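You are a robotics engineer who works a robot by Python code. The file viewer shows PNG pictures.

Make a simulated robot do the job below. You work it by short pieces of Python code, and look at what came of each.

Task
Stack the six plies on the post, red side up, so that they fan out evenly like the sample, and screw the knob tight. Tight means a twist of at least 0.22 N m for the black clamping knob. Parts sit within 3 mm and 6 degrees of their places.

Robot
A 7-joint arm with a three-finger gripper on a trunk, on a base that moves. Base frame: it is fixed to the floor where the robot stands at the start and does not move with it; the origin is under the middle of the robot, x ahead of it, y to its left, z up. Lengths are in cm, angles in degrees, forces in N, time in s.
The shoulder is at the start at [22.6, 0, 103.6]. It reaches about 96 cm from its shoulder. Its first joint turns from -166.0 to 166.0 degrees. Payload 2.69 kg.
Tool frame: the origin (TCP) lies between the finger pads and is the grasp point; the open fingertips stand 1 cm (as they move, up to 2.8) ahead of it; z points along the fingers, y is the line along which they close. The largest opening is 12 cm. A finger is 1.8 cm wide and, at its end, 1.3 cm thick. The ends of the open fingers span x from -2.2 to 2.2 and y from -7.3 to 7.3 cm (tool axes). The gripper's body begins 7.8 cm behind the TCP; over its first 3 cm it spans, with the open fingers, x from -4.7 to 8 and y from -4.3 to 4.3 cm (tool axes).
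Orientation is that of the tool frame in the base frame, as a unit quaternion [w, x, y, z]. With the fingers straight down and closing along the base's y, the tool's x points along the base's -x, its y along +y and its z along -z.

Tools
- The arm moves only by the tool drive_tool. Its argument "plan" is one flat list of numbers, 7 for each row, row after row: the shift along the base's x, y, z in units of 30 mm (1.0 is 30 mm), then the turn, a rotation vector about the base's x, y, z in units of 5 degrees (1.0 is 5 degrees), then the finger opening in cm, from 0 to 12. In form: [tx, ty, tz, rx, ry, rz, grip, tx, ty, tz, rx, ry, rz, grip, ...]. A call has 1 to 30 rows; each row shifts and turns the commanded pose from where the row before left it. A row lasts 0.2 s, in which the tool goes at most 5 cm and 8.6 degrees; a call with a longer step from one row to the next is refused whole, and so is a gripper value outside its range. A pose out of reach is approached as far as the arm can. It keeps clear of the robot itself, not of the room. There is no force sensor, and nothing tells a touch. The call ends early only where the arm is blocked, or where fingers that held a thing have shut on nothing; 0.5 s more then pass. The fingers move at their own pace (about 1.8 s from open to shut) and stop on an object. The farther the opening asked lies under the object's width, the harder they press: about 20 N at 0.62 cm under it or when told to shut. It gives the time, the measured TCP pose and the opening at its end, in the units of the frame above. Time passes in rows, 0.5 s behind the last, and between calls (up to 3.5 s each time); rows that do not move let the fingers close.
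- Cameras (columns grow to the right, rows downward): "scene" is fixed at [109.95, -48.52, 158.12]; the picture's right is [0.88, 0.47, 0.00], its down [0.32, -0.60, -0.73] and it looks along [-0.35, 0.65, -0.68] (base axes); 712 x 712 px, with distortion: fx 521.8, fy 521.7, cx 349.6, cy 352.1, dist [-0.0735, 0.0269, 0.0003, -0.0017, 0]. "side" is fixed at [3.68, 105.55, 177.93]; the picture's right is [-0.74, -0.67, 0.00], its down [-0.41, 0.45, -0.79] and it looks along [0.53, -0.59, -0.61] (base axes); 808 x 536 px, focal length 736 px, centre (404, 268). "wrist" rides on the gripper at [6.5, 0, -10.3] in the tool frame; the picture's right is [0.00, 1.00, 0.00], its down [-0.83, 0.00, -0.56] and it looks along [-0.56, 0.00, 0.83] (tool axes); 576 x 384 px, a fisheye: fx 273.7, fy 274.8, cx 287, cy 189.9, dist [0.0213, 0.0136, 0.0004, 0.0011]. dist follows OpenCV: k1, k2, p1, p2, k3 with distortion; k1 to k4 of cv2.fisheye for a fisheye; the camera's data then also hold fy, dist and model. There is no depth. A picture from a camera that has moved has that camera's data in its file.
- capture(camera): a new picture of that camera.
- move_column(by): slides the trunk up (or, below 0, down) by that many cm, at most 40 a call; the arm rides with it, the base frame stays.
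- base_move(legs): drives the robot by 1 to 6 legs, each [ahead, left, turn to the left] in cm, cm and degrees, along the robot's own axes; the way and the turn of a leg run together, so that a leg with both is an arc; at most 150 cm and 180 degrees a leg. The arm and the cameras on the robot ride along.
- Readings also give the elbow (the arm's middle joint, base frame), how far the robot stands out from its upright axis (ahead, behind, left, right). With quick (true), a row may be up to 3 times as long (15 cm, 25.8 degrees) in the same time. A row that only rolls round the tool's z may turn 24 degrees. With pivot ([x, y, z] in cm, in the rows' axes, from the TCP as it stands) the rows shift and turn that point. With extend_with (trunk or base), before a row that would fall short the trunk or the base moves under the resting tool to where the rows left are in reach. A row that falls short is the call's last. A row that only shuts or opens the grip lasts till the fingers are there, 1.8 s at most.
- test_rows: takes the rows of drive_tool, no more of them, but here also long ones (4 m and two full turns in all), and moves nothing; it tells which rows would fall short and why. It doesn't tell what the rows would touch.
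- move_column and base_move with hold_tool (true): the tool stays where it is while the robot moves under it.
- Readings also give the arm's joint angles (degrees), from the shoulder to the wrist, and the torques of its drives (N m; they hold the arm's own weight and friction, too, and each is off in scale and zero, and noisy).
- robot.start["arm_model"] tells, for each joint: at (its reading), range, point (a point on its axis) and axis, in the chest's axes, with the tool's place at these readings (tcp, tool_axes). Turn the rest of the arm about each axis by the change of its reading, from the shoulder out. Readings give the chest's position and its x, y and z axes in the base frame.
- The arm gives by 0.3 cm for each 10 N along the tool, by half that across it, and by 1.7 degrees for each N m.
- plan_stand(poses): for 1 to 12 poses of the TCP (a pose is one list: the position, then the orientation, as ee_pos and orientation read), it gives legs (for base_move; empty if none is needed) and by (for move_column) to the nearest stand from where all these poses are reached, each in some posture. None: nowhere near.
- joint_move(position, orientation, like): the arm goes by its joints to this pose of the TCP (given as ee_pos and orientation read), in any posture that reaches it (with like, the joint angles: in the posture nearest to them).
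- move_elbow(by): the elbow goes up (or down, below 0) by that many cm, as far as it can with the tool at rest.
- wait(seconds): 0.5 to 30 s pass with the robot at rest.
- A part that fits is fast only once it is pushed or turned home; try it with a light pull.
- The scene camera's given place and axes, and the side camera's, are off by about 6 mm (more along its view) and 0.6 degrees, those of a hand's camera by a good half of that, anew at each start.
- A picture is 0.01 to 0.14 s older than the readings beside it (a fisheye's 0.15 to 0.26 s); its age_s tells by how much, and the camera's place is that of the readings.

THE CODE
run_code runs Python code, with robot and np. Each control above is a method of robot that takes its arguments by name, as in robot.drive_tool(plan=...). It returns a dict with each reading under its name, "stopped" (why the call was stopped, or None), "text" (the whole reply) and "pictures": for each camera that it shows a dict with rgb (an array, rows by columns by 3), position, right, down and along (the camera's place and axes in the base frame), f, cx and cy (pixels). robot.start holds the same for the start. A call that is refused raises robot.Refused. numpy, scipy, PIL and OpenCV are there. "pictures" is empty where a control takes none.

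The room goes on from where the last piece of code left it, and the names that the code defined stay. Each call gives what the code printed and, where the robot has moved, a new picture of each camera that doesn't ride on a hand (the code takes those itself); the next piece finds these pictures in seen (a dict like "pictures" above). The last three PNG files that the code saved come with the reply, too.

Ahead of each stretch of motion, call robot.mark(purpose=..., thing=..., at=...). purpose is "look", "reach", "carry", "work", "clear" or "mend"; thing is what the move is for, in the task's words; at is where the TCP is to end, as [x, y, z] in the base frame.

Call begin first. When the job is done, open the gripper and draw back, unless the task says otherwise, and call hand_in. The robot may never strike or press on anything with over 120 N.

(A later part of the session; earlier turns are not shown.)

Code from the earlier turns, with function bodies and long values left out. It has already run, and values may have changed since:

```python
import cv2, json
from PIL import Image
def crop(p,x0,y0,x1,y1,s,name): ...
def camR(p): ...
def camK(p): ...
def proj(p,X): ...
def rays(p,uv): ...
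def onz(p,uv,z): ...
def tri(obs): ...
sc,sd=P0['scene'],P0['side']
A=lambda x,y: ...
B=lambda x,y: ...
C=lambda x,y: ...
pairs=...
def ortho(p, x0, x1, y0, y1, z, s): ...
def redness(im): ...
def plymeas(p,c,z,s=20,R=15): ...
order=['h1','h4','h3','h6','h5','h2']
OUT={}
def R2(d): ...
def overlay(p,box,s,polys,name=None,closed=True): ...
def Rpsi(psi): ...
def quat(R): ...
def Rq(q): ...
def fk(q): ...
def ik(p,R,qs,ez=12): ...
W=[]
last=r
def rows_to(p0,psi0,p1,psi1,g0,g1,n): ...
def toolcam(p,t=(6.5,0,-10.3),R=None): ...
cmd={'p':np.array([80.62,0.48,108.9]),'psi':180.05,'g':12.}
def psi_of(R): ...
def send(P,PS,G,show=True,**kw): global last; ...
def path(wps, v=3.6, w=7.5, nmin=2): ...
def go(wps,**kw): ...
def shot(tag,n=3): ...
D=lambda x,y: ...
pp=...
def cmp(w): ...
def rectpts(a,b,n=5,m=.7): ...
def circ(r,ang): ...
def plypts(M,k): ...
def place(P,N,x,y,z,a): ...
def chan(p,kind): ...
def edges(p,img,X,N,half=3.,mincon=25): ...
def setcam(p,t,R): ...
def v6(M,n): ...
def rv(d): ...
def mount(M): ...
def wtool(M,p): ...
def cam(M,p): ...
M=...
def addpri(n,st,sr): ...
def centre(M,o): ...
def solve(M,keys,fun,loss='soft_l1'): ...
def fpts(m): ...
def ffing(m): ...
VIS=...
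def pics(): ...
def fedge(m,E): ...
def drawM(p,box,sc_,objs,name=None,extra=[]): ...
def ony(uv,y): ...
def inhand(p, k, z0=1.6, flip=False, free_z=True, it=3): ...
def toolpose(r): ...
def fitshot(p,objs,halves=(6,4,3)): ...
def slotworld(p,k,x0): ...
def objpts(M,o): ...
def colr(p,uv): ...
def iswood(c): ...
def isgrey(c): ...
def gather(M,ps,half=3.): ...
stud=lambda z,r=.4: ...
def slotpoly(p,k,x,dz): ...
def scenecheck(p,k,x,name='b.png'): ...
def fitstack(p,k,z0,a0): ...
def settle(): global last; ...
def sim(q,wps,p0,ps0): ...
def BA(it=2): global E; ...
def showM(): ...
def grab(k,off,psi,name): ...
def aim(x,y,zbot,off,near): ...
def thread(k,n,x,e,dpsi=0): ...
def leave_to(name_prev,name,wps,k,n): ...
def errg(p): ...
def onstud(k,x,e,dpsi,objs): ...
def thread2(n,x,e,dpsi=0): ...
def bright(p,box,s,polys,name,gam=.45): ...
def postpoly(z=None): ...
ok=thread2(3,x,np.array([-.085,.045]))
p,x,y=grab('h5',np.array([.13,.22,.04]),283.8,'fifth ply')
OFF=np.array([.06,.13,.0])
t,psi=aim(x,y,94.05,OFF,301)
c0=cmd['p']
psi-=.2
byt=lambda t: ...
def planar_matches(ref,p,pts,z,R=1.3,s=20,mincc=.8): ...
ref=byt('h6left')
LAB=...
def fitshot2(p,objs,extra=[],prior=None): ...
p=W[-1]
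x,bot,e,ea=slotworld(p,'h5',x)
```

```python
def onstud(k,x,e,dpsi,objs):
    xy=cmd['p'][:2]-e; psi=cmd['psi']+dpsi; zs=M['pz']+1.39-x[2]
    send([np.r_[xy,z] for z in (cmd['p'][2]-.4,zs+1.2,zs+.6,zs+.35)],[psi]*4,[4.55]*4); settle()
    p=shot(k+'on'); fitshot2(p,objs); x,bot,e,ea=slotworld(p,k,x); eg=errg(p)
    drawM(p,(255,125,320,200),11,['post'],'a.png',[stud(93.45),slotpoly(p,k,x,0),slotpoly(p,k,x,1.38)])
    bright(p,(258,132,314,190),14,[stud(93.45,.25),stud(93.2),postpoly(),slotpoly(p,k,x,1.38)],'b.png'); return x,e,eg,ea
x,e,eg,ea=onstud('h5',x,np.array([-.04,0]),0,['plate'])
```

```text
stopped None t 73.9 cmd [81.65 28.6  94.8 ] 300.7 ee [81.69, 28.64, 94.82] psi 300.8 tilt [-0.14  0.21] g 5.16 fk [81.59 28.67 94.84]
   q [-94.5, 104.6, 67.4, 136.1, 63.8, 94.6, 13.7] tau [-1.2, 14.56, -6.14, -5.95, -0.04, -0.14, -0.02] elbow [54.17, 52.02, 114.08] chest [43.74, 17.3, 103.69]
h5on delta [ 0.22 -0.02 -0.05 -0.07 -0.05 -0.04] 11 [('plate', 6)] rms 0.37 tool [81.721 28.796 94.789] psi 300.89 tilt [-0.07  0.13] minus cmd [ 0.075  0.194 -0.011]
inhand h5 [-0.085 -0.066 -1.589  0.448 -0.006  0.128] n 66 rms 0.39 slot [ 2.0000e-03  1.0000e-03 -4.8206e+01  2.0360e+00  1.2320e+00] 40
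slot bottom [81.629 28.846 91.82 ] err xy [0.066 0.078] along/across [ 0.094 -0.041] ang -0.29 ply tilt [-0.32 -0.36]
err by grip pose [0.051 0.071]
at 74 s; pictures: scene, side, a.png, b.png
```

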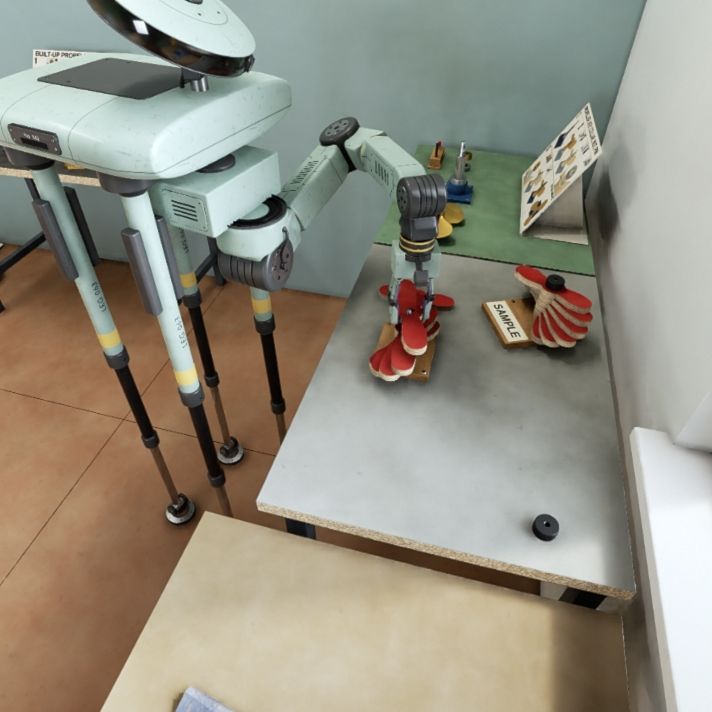

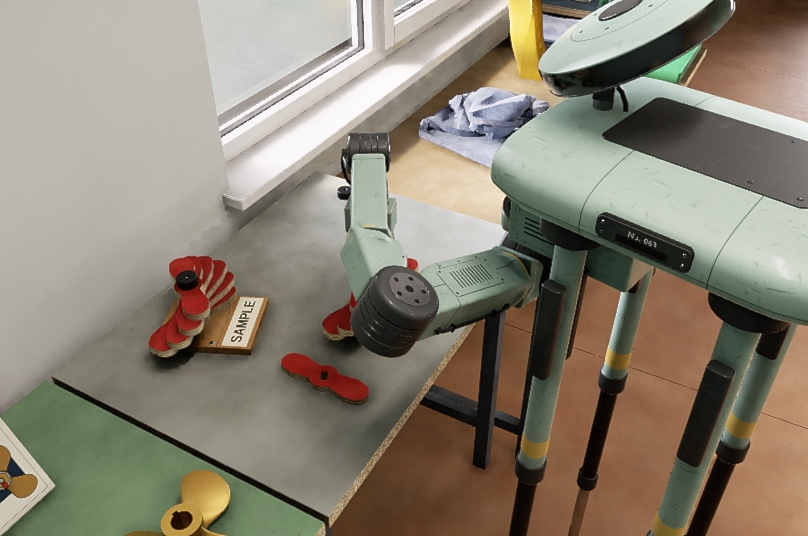

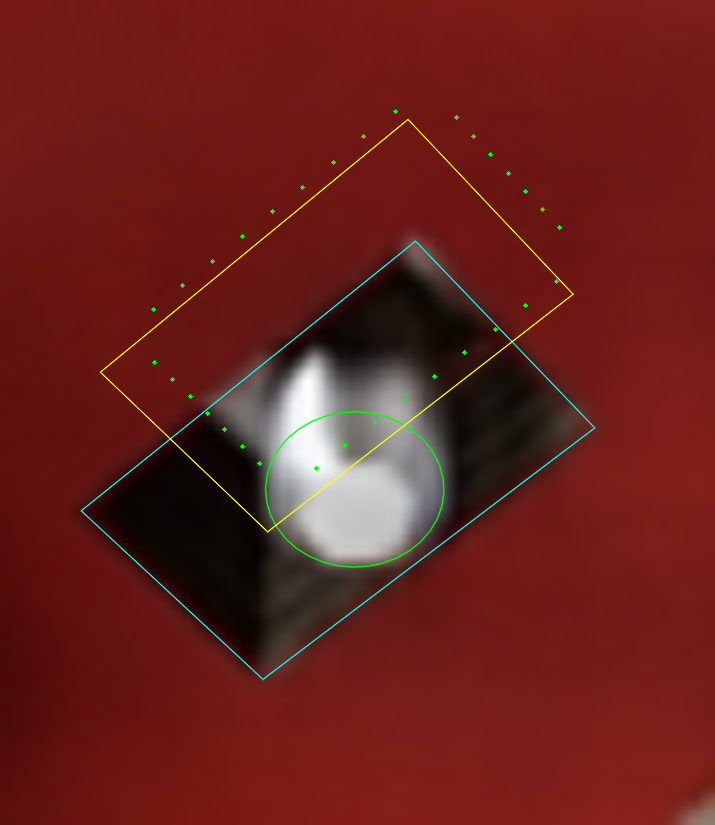

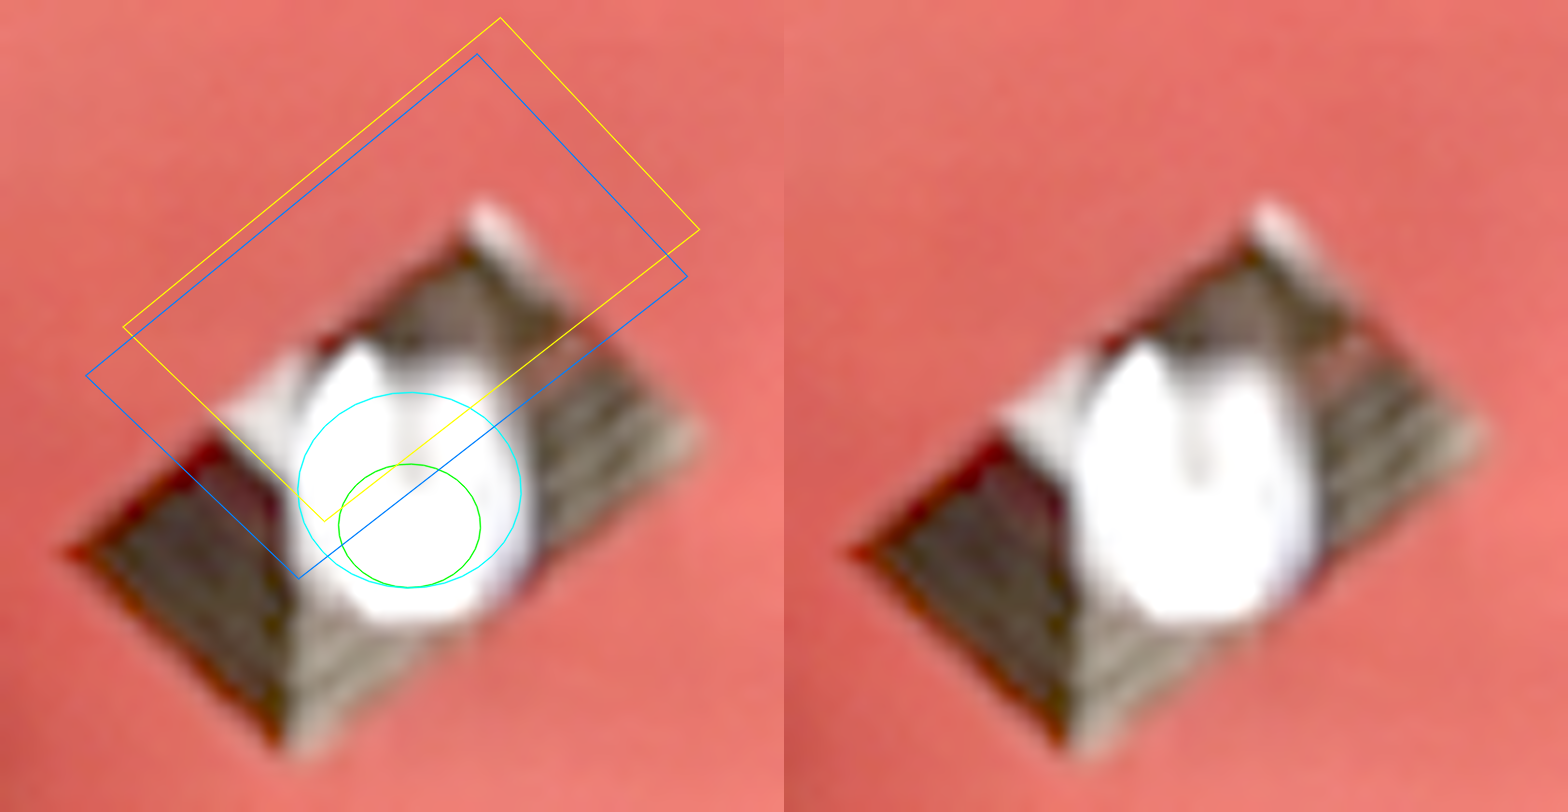

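```python
ok=thread2(4,x,np.array([.05,.065])); print(ok)
mt,mR=mount(M); tc=setcam(byt('h5hover'),mt,mR)
def onx(uv,x): d=rays(tc,uv)[0]; return (mt+d*(x-mt[0])/d[0]).round(2)
for xx in(2.2,2.4): print('knuckle +y',onx(D(889,345),xx),onx(D(813,337),xx))
for xx in(.9,1.1): print('knuckle -y',onx(D(269,405),xx),onx(D(336,392),xx))
for i,k in enumerate(order[:5]):
    P=OUT[k]*1.015@R2(73.1+12*i).T+[M['px'],M['py']]; Q=(P-[M['h2x'],M['h2y']])@R2(M['h2a']); 
    for w in(1.2,2.5):
        m=abs(Q[:,0])<w
        if m.any(): print(k,w,(-Q[m,1]).min().round(2))
crop(byt('h5hover'),330,100,490,330,5,'a.png')
```

```text
stopped None t 75.2 cmd [81.6  28.54 93.85] 300.7 ee [81.69, 28.57, 93.9] psi 300.8 tilt [-0.14  0.21] g 5.16 fk [81.53 28.67 93.99]
   q [-94.6, 104.1, 68.6, 136.8, 64.9, 93.9, 13.4] tau [-0.99, 14.53, -6.31, -5.63, -0.06, -0.12, 0.03] elbow [54.23, 52.0, 113.56] chest [43.74, 17.3, 103.69]
lag 0.1485458522930685
stopped None t 75.9 cmd [81.6  28.54 91.96] 300.7 ee [81.66, 28.57, 92.07] psi 300.8 tilt [-0.14  0.21] g 5.16 fk [81.51 28.63 92.17]
   q [-94.5, 103.0, 71.4, 138.1, 67.6, 92.5, 12.9] tau [0.01, 14.66, -4.67, -4.14, -0.02, -0.2, -0.03] elbow [54.55, 52.17, 112.99] chest [43.71, 17.29, 103.71]
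True
knuckle +y [ 2.2   5.91 -2.59] [ 2.2   4.38 -2.39]
knuckle +y [ 2.4   5.65 -2.94] [ 2.4   4.19 -2.75]
knuckle -y [ 0.9  -5.7  -2.83] [ 0.9  -4.41 -2.37]
knuckle -y [ 1.1  -5.49 -3.1 ] [ 1.1  -4.25 -2.65]
h1 1.2 16.4
h1 2.5 12.76
h4 1.2 13.98
h4 2.5 9.01
h3 1.2 6.1
h3 2.5 5.56
h6 1.2 6.3
h6 2.5 6.3
h5 1.2 8.4
h5 2.5 8.37
at 76 s; pictures: scene, side, a.png
```

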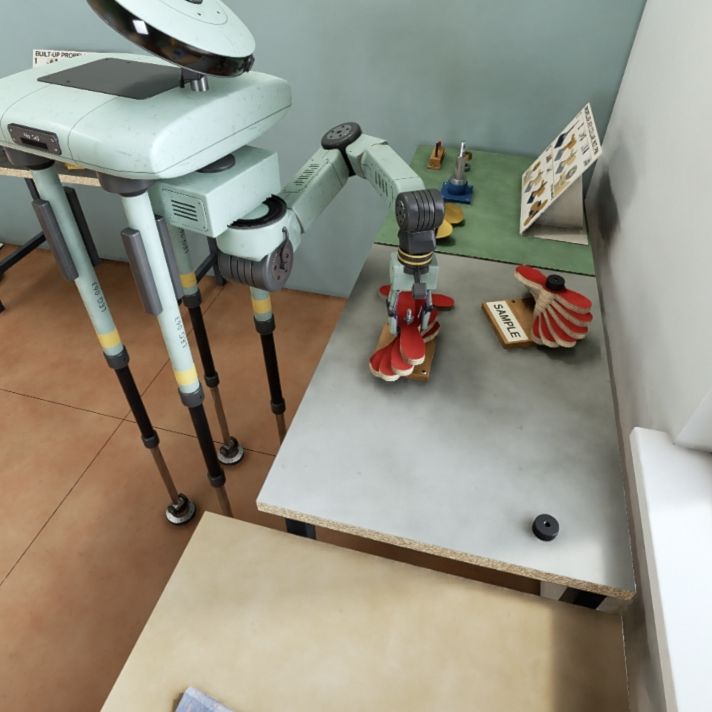

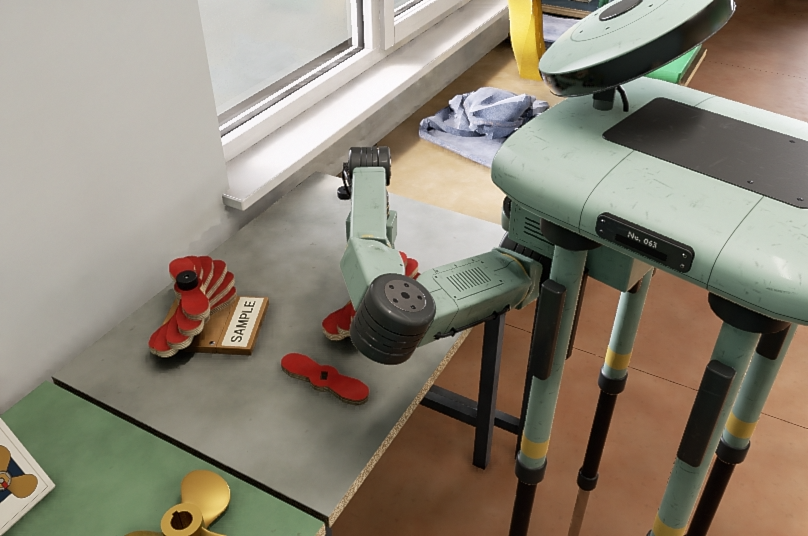

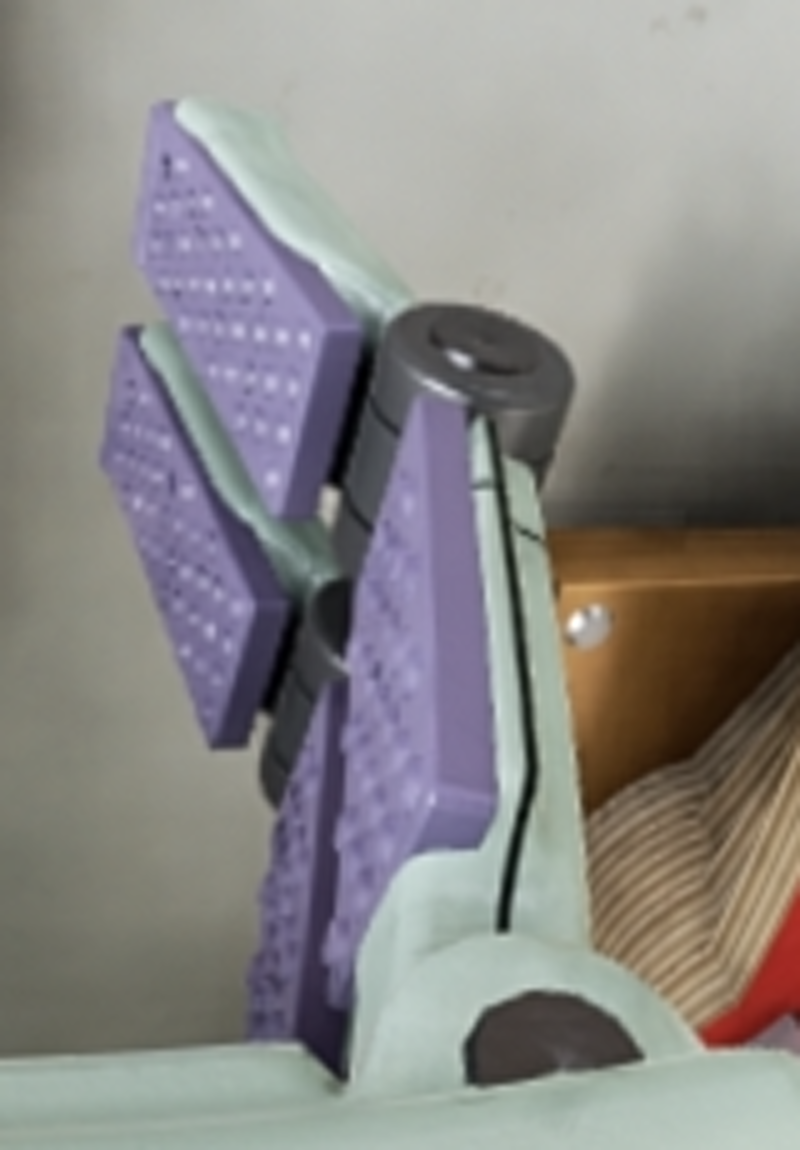

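```python
g=np.array([M['h2x'],M['h2y'],M['zp']+1.68])-[0,-.1,0]; ps=M['h2a']+360
print(robot.test_rows(plan=[0,0,5.3/3,0,0,0,7.6, float((g[0]-81.6)/3),float((g[1]-28.5)/3),0,0,0,14,6.1, 0,0,-12.6/3,0,0,0,6.1])['text'])
if leave_to("fifth ply","sixth ply",[([79,38.5,97.6],338,6.1),(g+[0,0,10.5],ps-2,6.1),(g+[0,0,5.5],ps,6.1)],'h5',4):
    settle(); p=shot('h2hover'); t,R=fitshot(p,['h2'])
    drawM(p,(0,0,576,384),2,VIS[p['tag']]+['sh3','sh6'],'w.png');
```

```text
every row is in reach
stopped None t 77.6 cmd [81.6  28.54 97.3 ] 300.7 ee [81.48, 28.49, 97.27] psi 300.8 tilt [0.01 0.26] g 7.58 fk [81.4  28.52 97.32]
   q [-94.6, 106.0, 63.7, 134.4, 60.3, 96.5, 13.9] tau [-0.68, 14.06, -5.79, -6.26, -0.12, -0.05, 0.03] elbow [54.08, 51.23, 115.21] chest [43.74, 17.3, 103.68]
h5left delta [-0.09  0.05  0.03  0.06 -0.82  0.05] [('plate', 21), ('post', 21)] rms 0.95 tool [81.28  28.686 96.958] psi 300.98 tilt [0.87 0.25] minus cmd [-0.316  0.149 -0.342]
sh5 [np.float64(81.371), np.float64(28.869), np.float64(90.515), np.float64(120.979)] 33 rms 1.13
stopped None t 80.8 cmd [76.16 47.31 90.31] 370.8 ee [76.09, 47.44, 90.18] psi 10.7 tilt [-0.09 -0.24] g 6.28 fk [75.98 47.43 90.2 ]
   q [-119.0, 103.4, 79.8, 126.2, 73.0, 90.2, -19.2] tau [-1.27, 16.88, -7.28, -3.77, -0.17, -0.14, 0.02] elbow [40.35, 49.66, 112.5] chest [43.74, 17.3, 103.69]
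h2hover delta [ 0.11 -0.01 -0.07 -0.   -0.04  0.01] [('h2', 70)] rms 0.46 tool [76.015 47.476 90.182] psi 10.85 tilt [ 0.   -0.25] minus cmd [-0.142  0.162 -0.133]
at 81 s; pictures: scene, side, a.png, w.png
```

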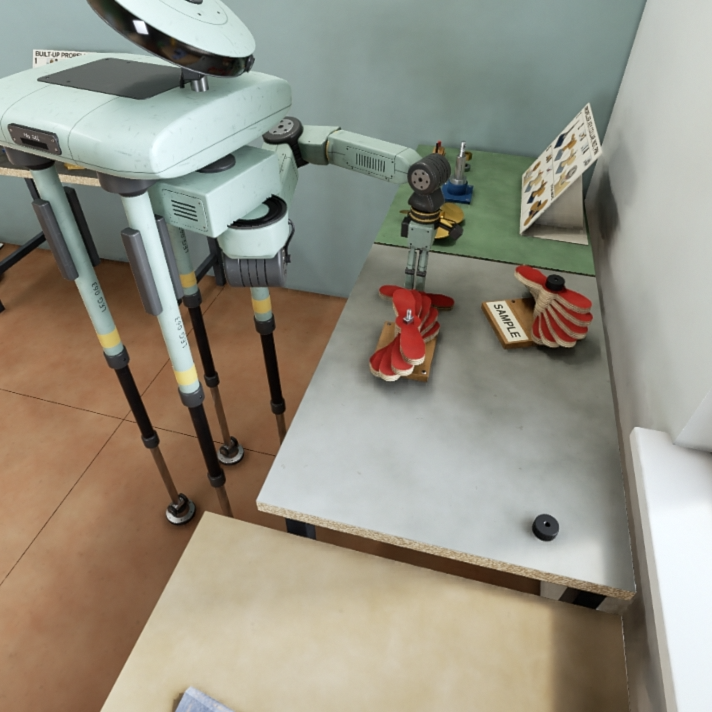

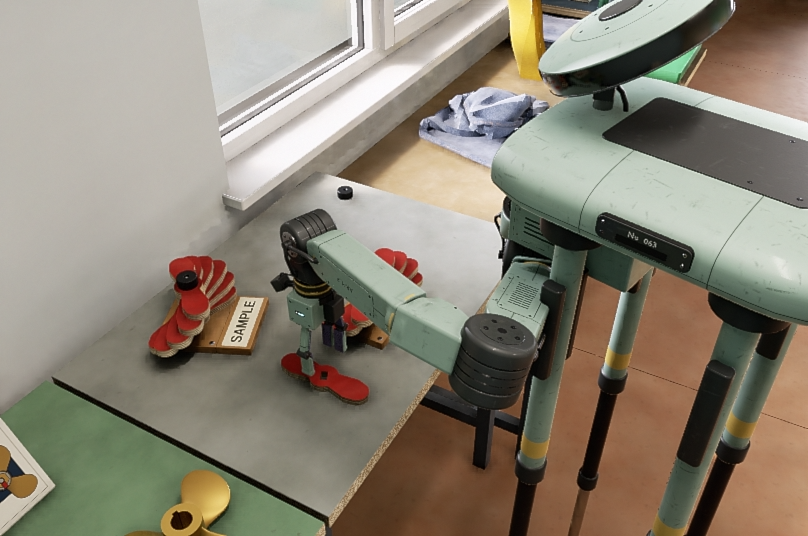

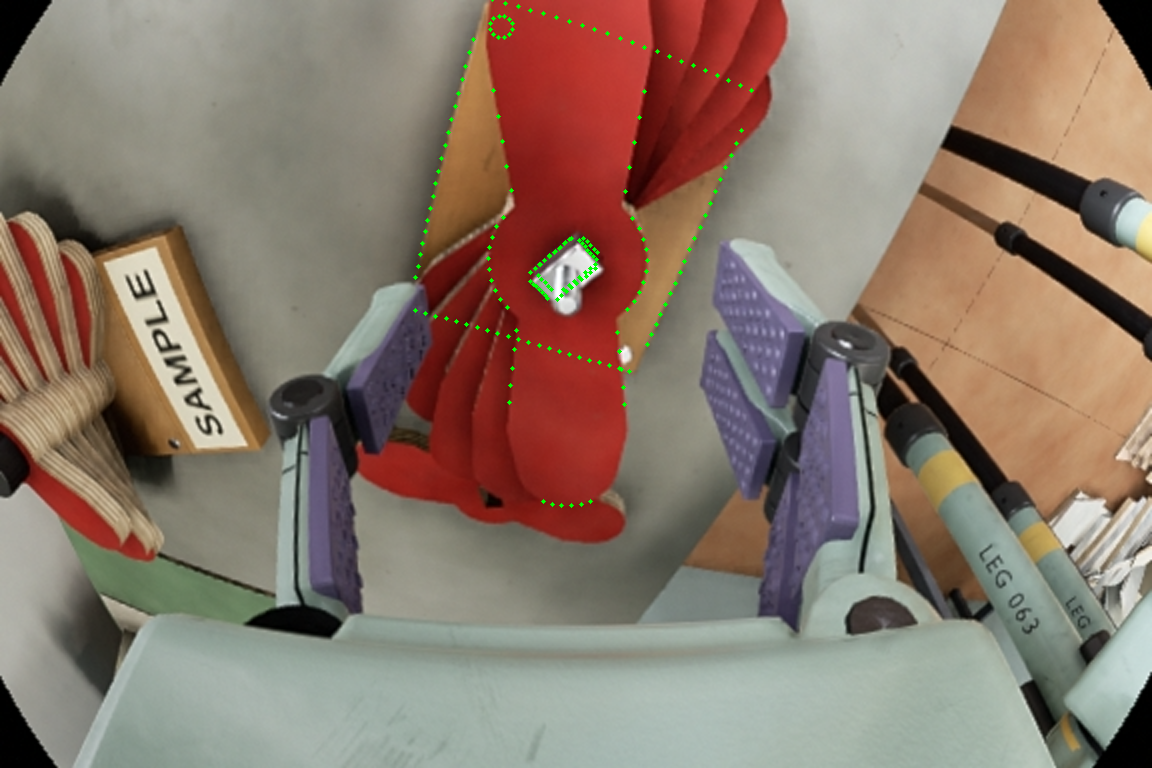

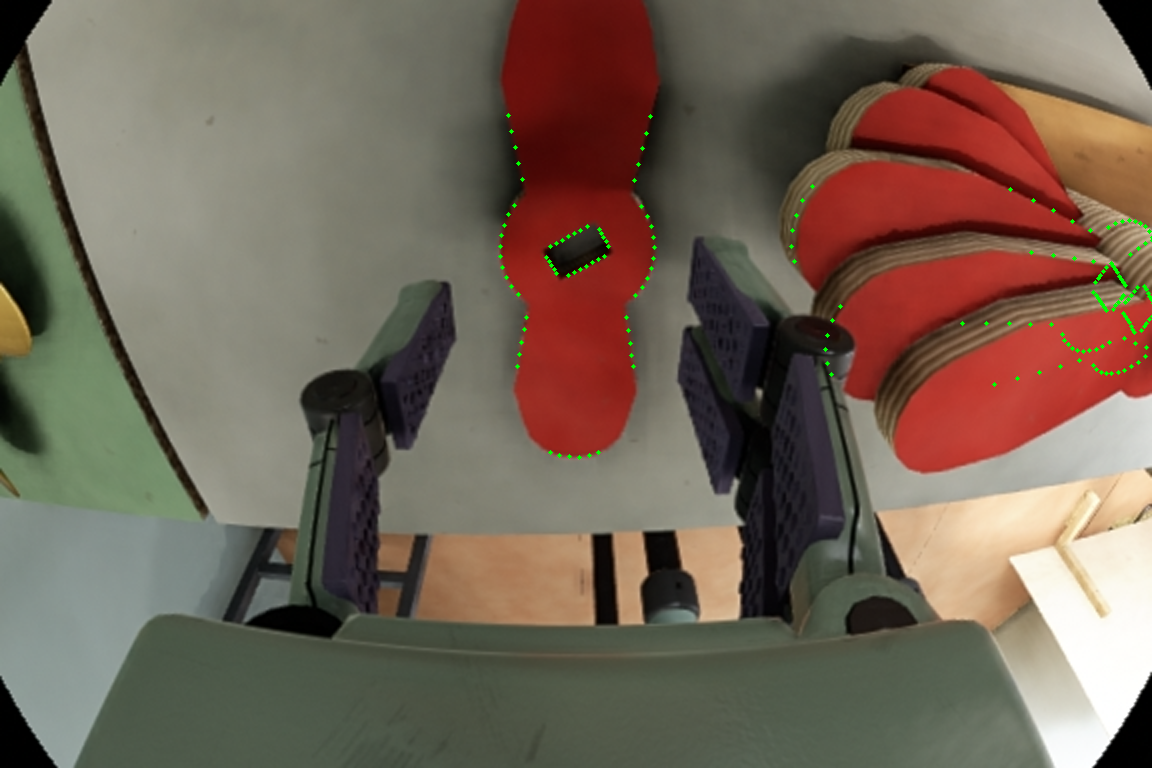

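```python
M['h2rel']=-60.
g=np.r_[cmd['p'][:2]+[.11,-.15],M['zp']+1.62+.05]; ps=cmd['psi']-.1
X=path([(g+[0,0,3],ps,6.1),(g,ps,6.1)],v=1.8); X=np.vstack([X,np.r_[X[-1,:4],4.55]])
r=send(X[:,:3],X[:,3],X[:,4]); p=shot('h2grip'); x,y=inhand(p,'h2')
assert abs(last['gripper_width']-5.2)<.15 and abs(x[0])<.4 and abs(x[1])<.3 and abs(y[2]+60)<2 and abs(x[2]+1.62)<.25
M['h2rel']=y[2]; xg,yg=x,y
OFF=np.array([.06,.17,.0])
t,psi=aim(x,y,94.1,OFF,313); print(t,psi)
robot.mark(purpose="carry",thing="sixth ply",at=[81.6,28.7,93.4])
c0=cmd['p']; psi-=.2
r=go([(c0+[0,.2,5],ps,4.55),(c0+[0,.2,10],ps-1,4.55),([77.6,42,98.3],352,4.55),(t+[-.6,2,1.5],psi+4,4.55),(t+[0,0,1],psi,4.55),(t,psi,4.55)]); settle()
p=shot('h2over'); cmp(p); fitshot2(p,['plate']); x,bot,e,ea=slotworld(p,'h2',x)
eg=errg(p)
drawM(p,(0,0,576,384),2,VIS[p['tag']]+['sh6'],'w.png');
drawM(p,(255,110,320,200),10,['post'],'a.png',[stud(93.45),slotpoly(p,'h2',x,0),slotpoly(p,'h2',x,1.38)]);
```

```text
stopped None t 83.6 cmd [76.27 47.16 84.8 ] 370.7 ee [76.31, 47.08, 84.9] psi 10.7 tilt [ 0.02 -0.23] g 5.19 fk [76.17 47.22 84.88]
   q [-118.2, 100.2, 86.9, 128.2, 79.8, 86.1, -20.7] tau [-0.64, 16.93, -7.11, -2.88, -0.16, -0.06, 0.02] elbow [40.6, 50.26, 110.39] chest [43.74, 17.3, 103.69]
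inhand h2 [-0.064 -0.068 -1.666  0.037 -0.091 -0.079] n 70 rms 0.22 slot [ 3.0000e-03 -1.0000e-03 -5.9631e+01  2.0420e+00  1.2440e+00] 40
[81.59253338 28.60011183 97.14602331] 312.81045265800344
stopped None t 86.8 cmd [81.59 28.6  97.15] 312.6 ee [81.67, 28.51, 97.29] psi 312.4 tilt [-0.06  0.15] g 5.19 fk [81.43 28.51 97.27]
   q [-95.4, 107.9, 64.5, 134.3, 59.5, 94.7, 3.3] tau [-1.31, 14.06, -6.04, -6.77, -0.08, -0.12, 0.01] elbow [53.82, 51.43, 116.45] chest [43.74, 17.31, 103.69]
h2over fk-cmd [-0.15 -0.04  0.11] [ 0.11  0.05 -0.1 ] ee-cmd [ 0.08 -0.1   0.11] [ 0.    0.   -0.15] cam-cmd [ 0.02 -0.05  0.08] [-0.13 -0.16  0.07]
h2over delta [ 0.15 -0.05 -0.05 -0.02 -0.04 -0.13] 11 [('plate', 3)] rms 0.26 tool [81.564 28.629 97.205] psi 312.55 tilt [-0.01  0.09] minus cmd [-0.028  0.029  0.058]
inhand h2 [-0.063 -0.07  -1.668  0.281  0.016 -0.122] n 59 rms 0.36 slot [ 1.0000e-03  4.0000e-03 -5.9587e+01  2.0390e+00  1.2510e+00] 40
slot bottom [81.477 28.64  94.157] err xy [-0.085 -0.127] along/across [-0.147  0.045] ang -0.25 ply tilt [-0.18 -0.29]
err by grip pose [-0.089 -0.136]
at 87 s; pictures: scene, side, w.png, a.png
```

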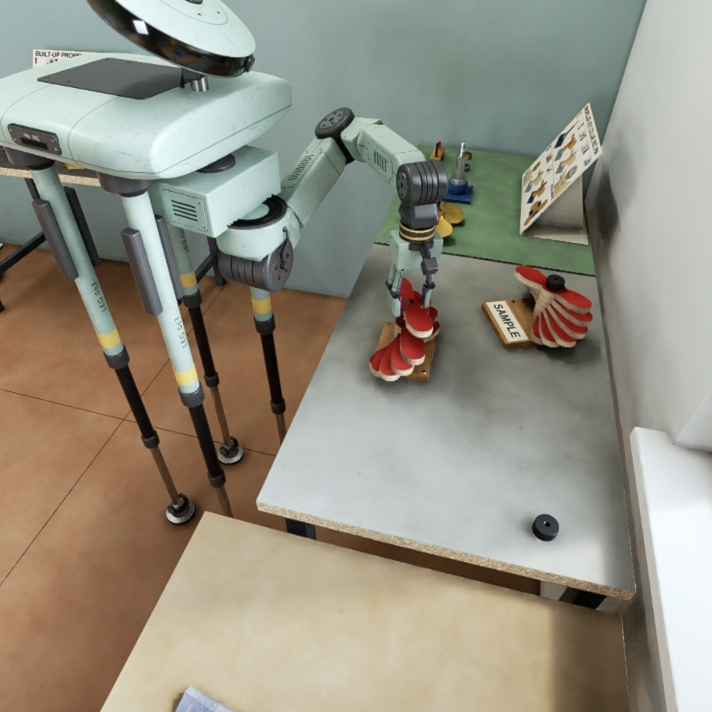

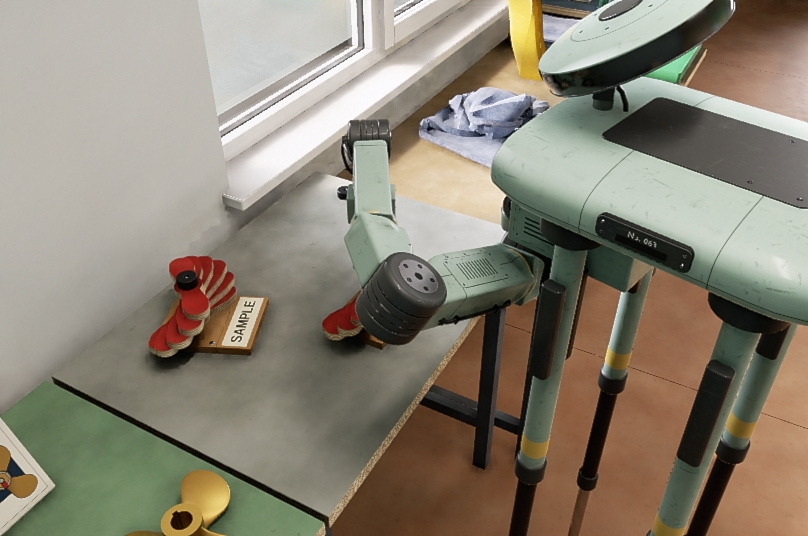

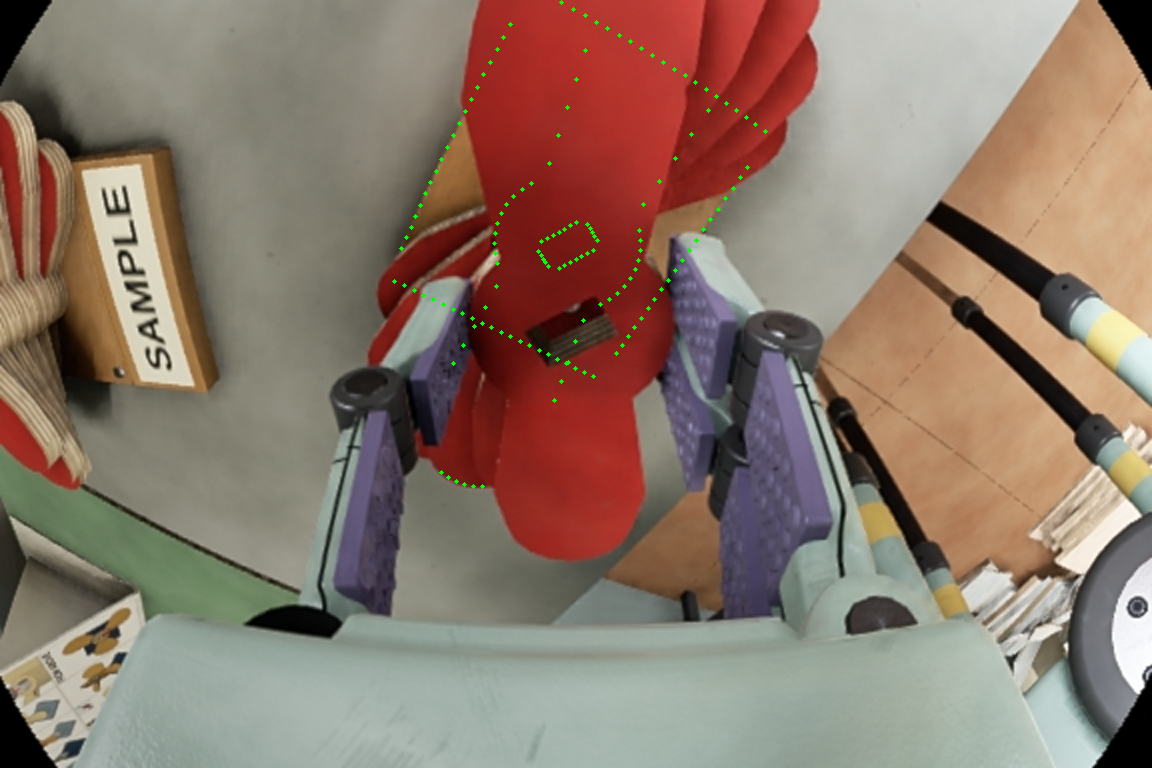

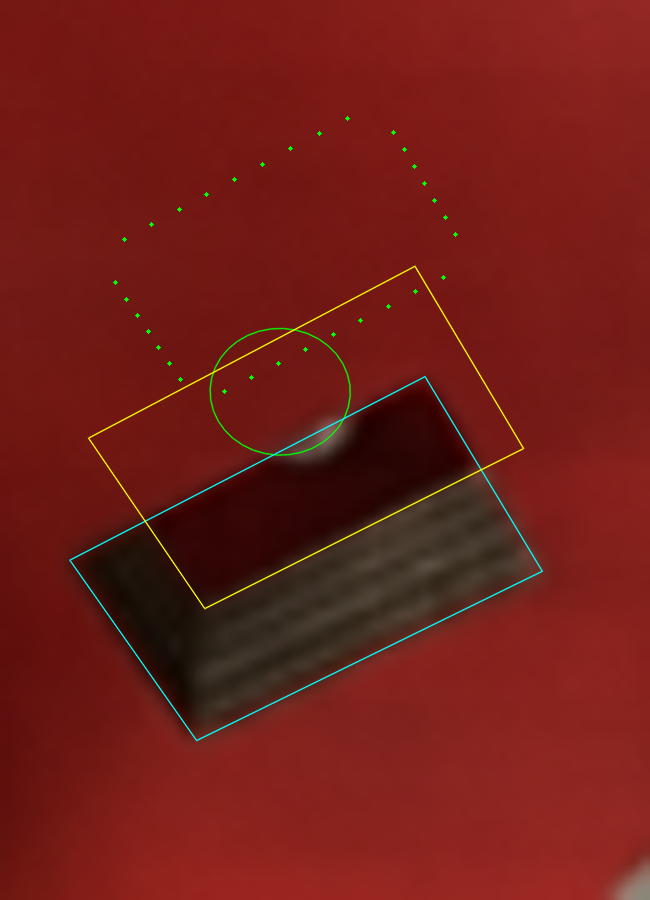

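```python
x,e,eg,ea=onstud('h2',x,np.array([0,-.05]),.3,['plate'])
```

```text
stopped None t 88.3 cmd [81.59 28.65 94.88] 312.9 ee [81.64, 28.57, 94.92] psi 313.1 tilt [-0.06  0.15] g 5.19 fk [81.57 28.62 94.94]
   q [-95.8, 107.2, 68.0, 136.1, 62.4, 92.2, 2.7] tau [-0.59, 14.09, -6.04, -6.31, -0.1, -0.14, 0.0] elbow [53.68, 51.36, 115.42] chest [43.84, 17.25, 103.68]
h2on delta [ 0.11  0.   -0.08 -0.06 -0.01 -0.1 ] 11 [] rms 0.34 tool [81.642 28.741 94.862] psi 313.13 tilt [-0.13  0.06] minus cmd [ 0.049  0.091 -0.013]
inhand h2 [-0.078 -0.073 -1.687  0.603  0.032 -0.102] n 67 rms 0.36 slot [ 1.0000e-03  2.0000e-03 -6.0105e+01  2.0320e+00  1.2270e+00] 40
slot bottom [81.54  28.762 91.796] err xy [-0.022 -0.006] along/across [-0.012  0.02 ] ang -0.18 ply tilt [-0.29 -0.5 ]
err by grip pose [-0.018 -0.027]
at 89 s; pictures: scene, side, a.png, b.png
```

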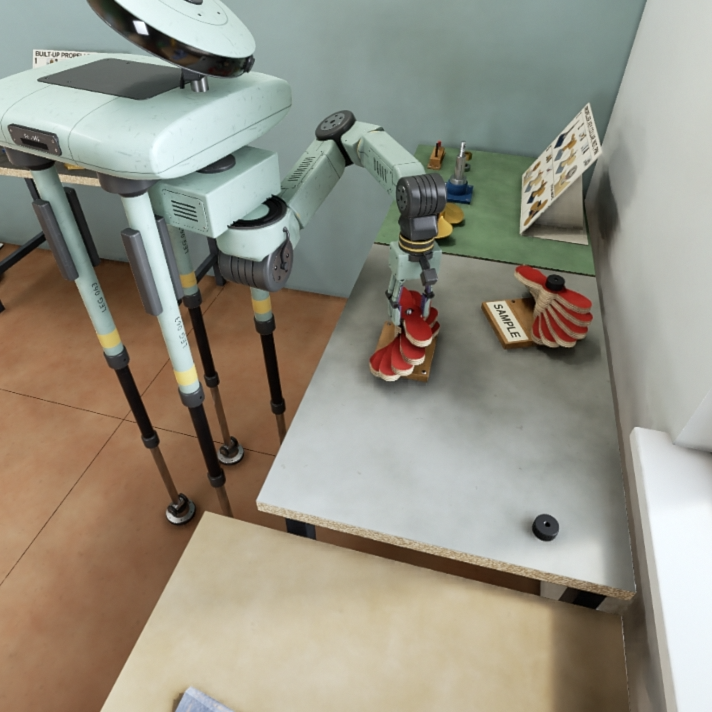

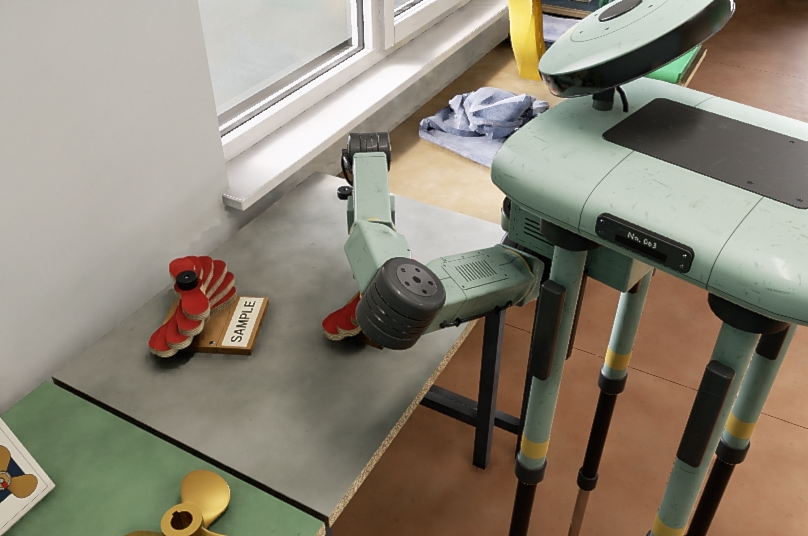

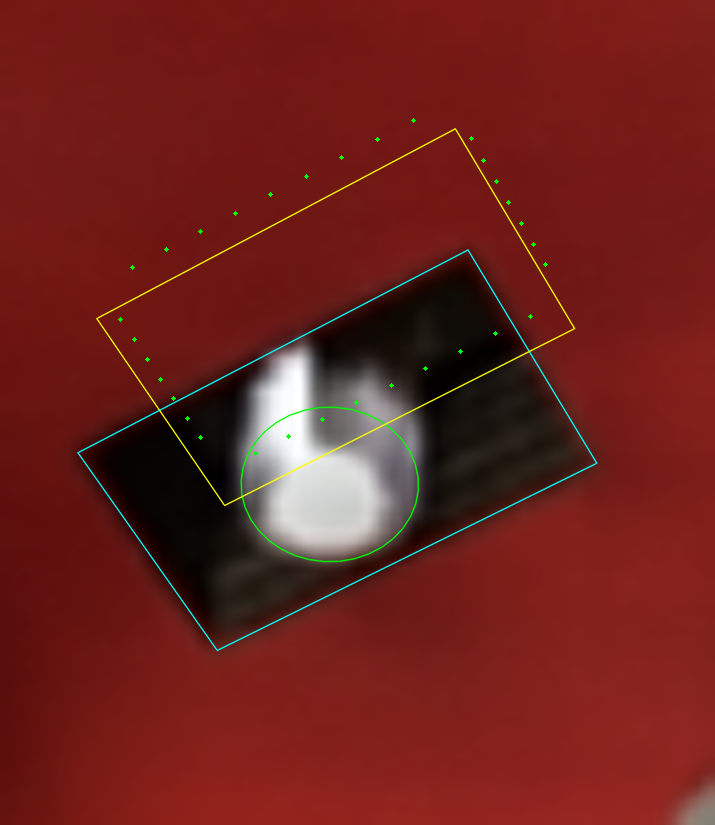

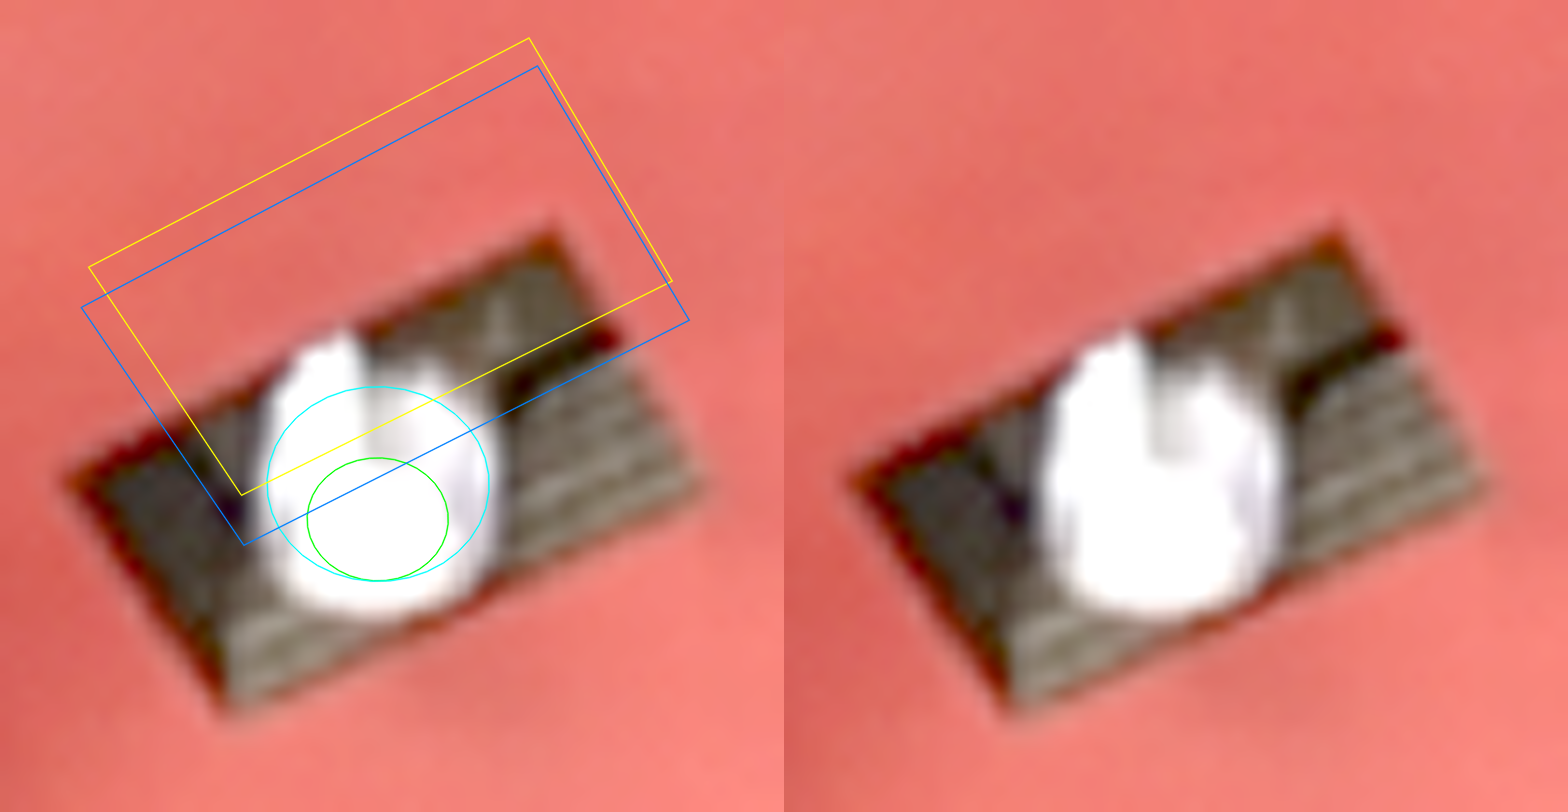

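```python
xy=cmd['p'][:2]+[.01,.01]; zs=M['pz']+1.39+1.67; zf=M['qz']+1.39*6+1.67-.06
r=send([np.r_[xy,z] for z in (zs+.15,zs-.15,zs-.55,zf+.2,zf)],[cmd['psi']]*5,[4.55]*5)
w=byt('h4hover'); crop(w,250,260,300,310,14,'a.png')
obs=[(cam(M,sc),pairs['knob'][0]),(cam(M,sd),pairs['knob'][1]),(cam(M,W[0]),pp['knob'][0]),(cam(M,W[1]),pp['knob'][1]),(cam(M,w),D(550,583))]
K,res=tri(obs); print(K,res)
print('sample knob',tri([(cam(M,sc),pairs['sknob'][0]),(cam(M,sd),(135+517/10-.5,240+366/10-.5)),(cam(M,byt('h6left')),D(62,565))]))
ring=lambda c,z,r:place(*circ(r,np.arange(0,360,10)),c[0],c[1],z,0)[0]
ex=[ring(K,K[2],1.8),ring(K,M['zp']-1.39,1.8),ring(K,K[2],.4)]
a=overlay(cam(M,w),(250,260,300,310),14,ex); b=overlay(cam(M,sc),(520,502,570,552),14,ex); Image.fromarray(np.hstack([a,b])).save('a.png')
crop(byt('h4grip'),245,265,305,320,14,'b.png')
```

```text
stopped None t 89.9 cmd [81.6  28.66 93.43] 312.9 ee [81.68, 28.44, 93.71] psi 313.1 tilt [-0.11  0.05] g 5.19 fk [81.59 28.66 93.71]
   q [-95.7, 106.5, 69.9, 136.9, 64.1, 91.2, 2.4] tau [-0.72, 13.72, -5.34, -5.76, -0.01, -0.13, 0.05] elbow [53.83, 51.43, 114.79] chest [43.83, 17.25, 103.69]
[118.23361614   1.46615906  83.74867739] [array([0.04, 0.04, 0.03]), array([-0.01, -0.1 ,  0.1 ]), array([-0.  , -0.01, -0.01]), array([-0.05,  0.08, -0.16]), array([ 0.02, -0.01,  0.03])]
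sample knob (array([105.33092309,  53.72565084,  93.98085258]), [array([-0.04, -0.01, -0.02]), array([-0.03,  0.03, -0.06]), array([ 0.07, -0.02,  0.08])])
at 90 s; pictures: scene, side, a.png, b.png
```

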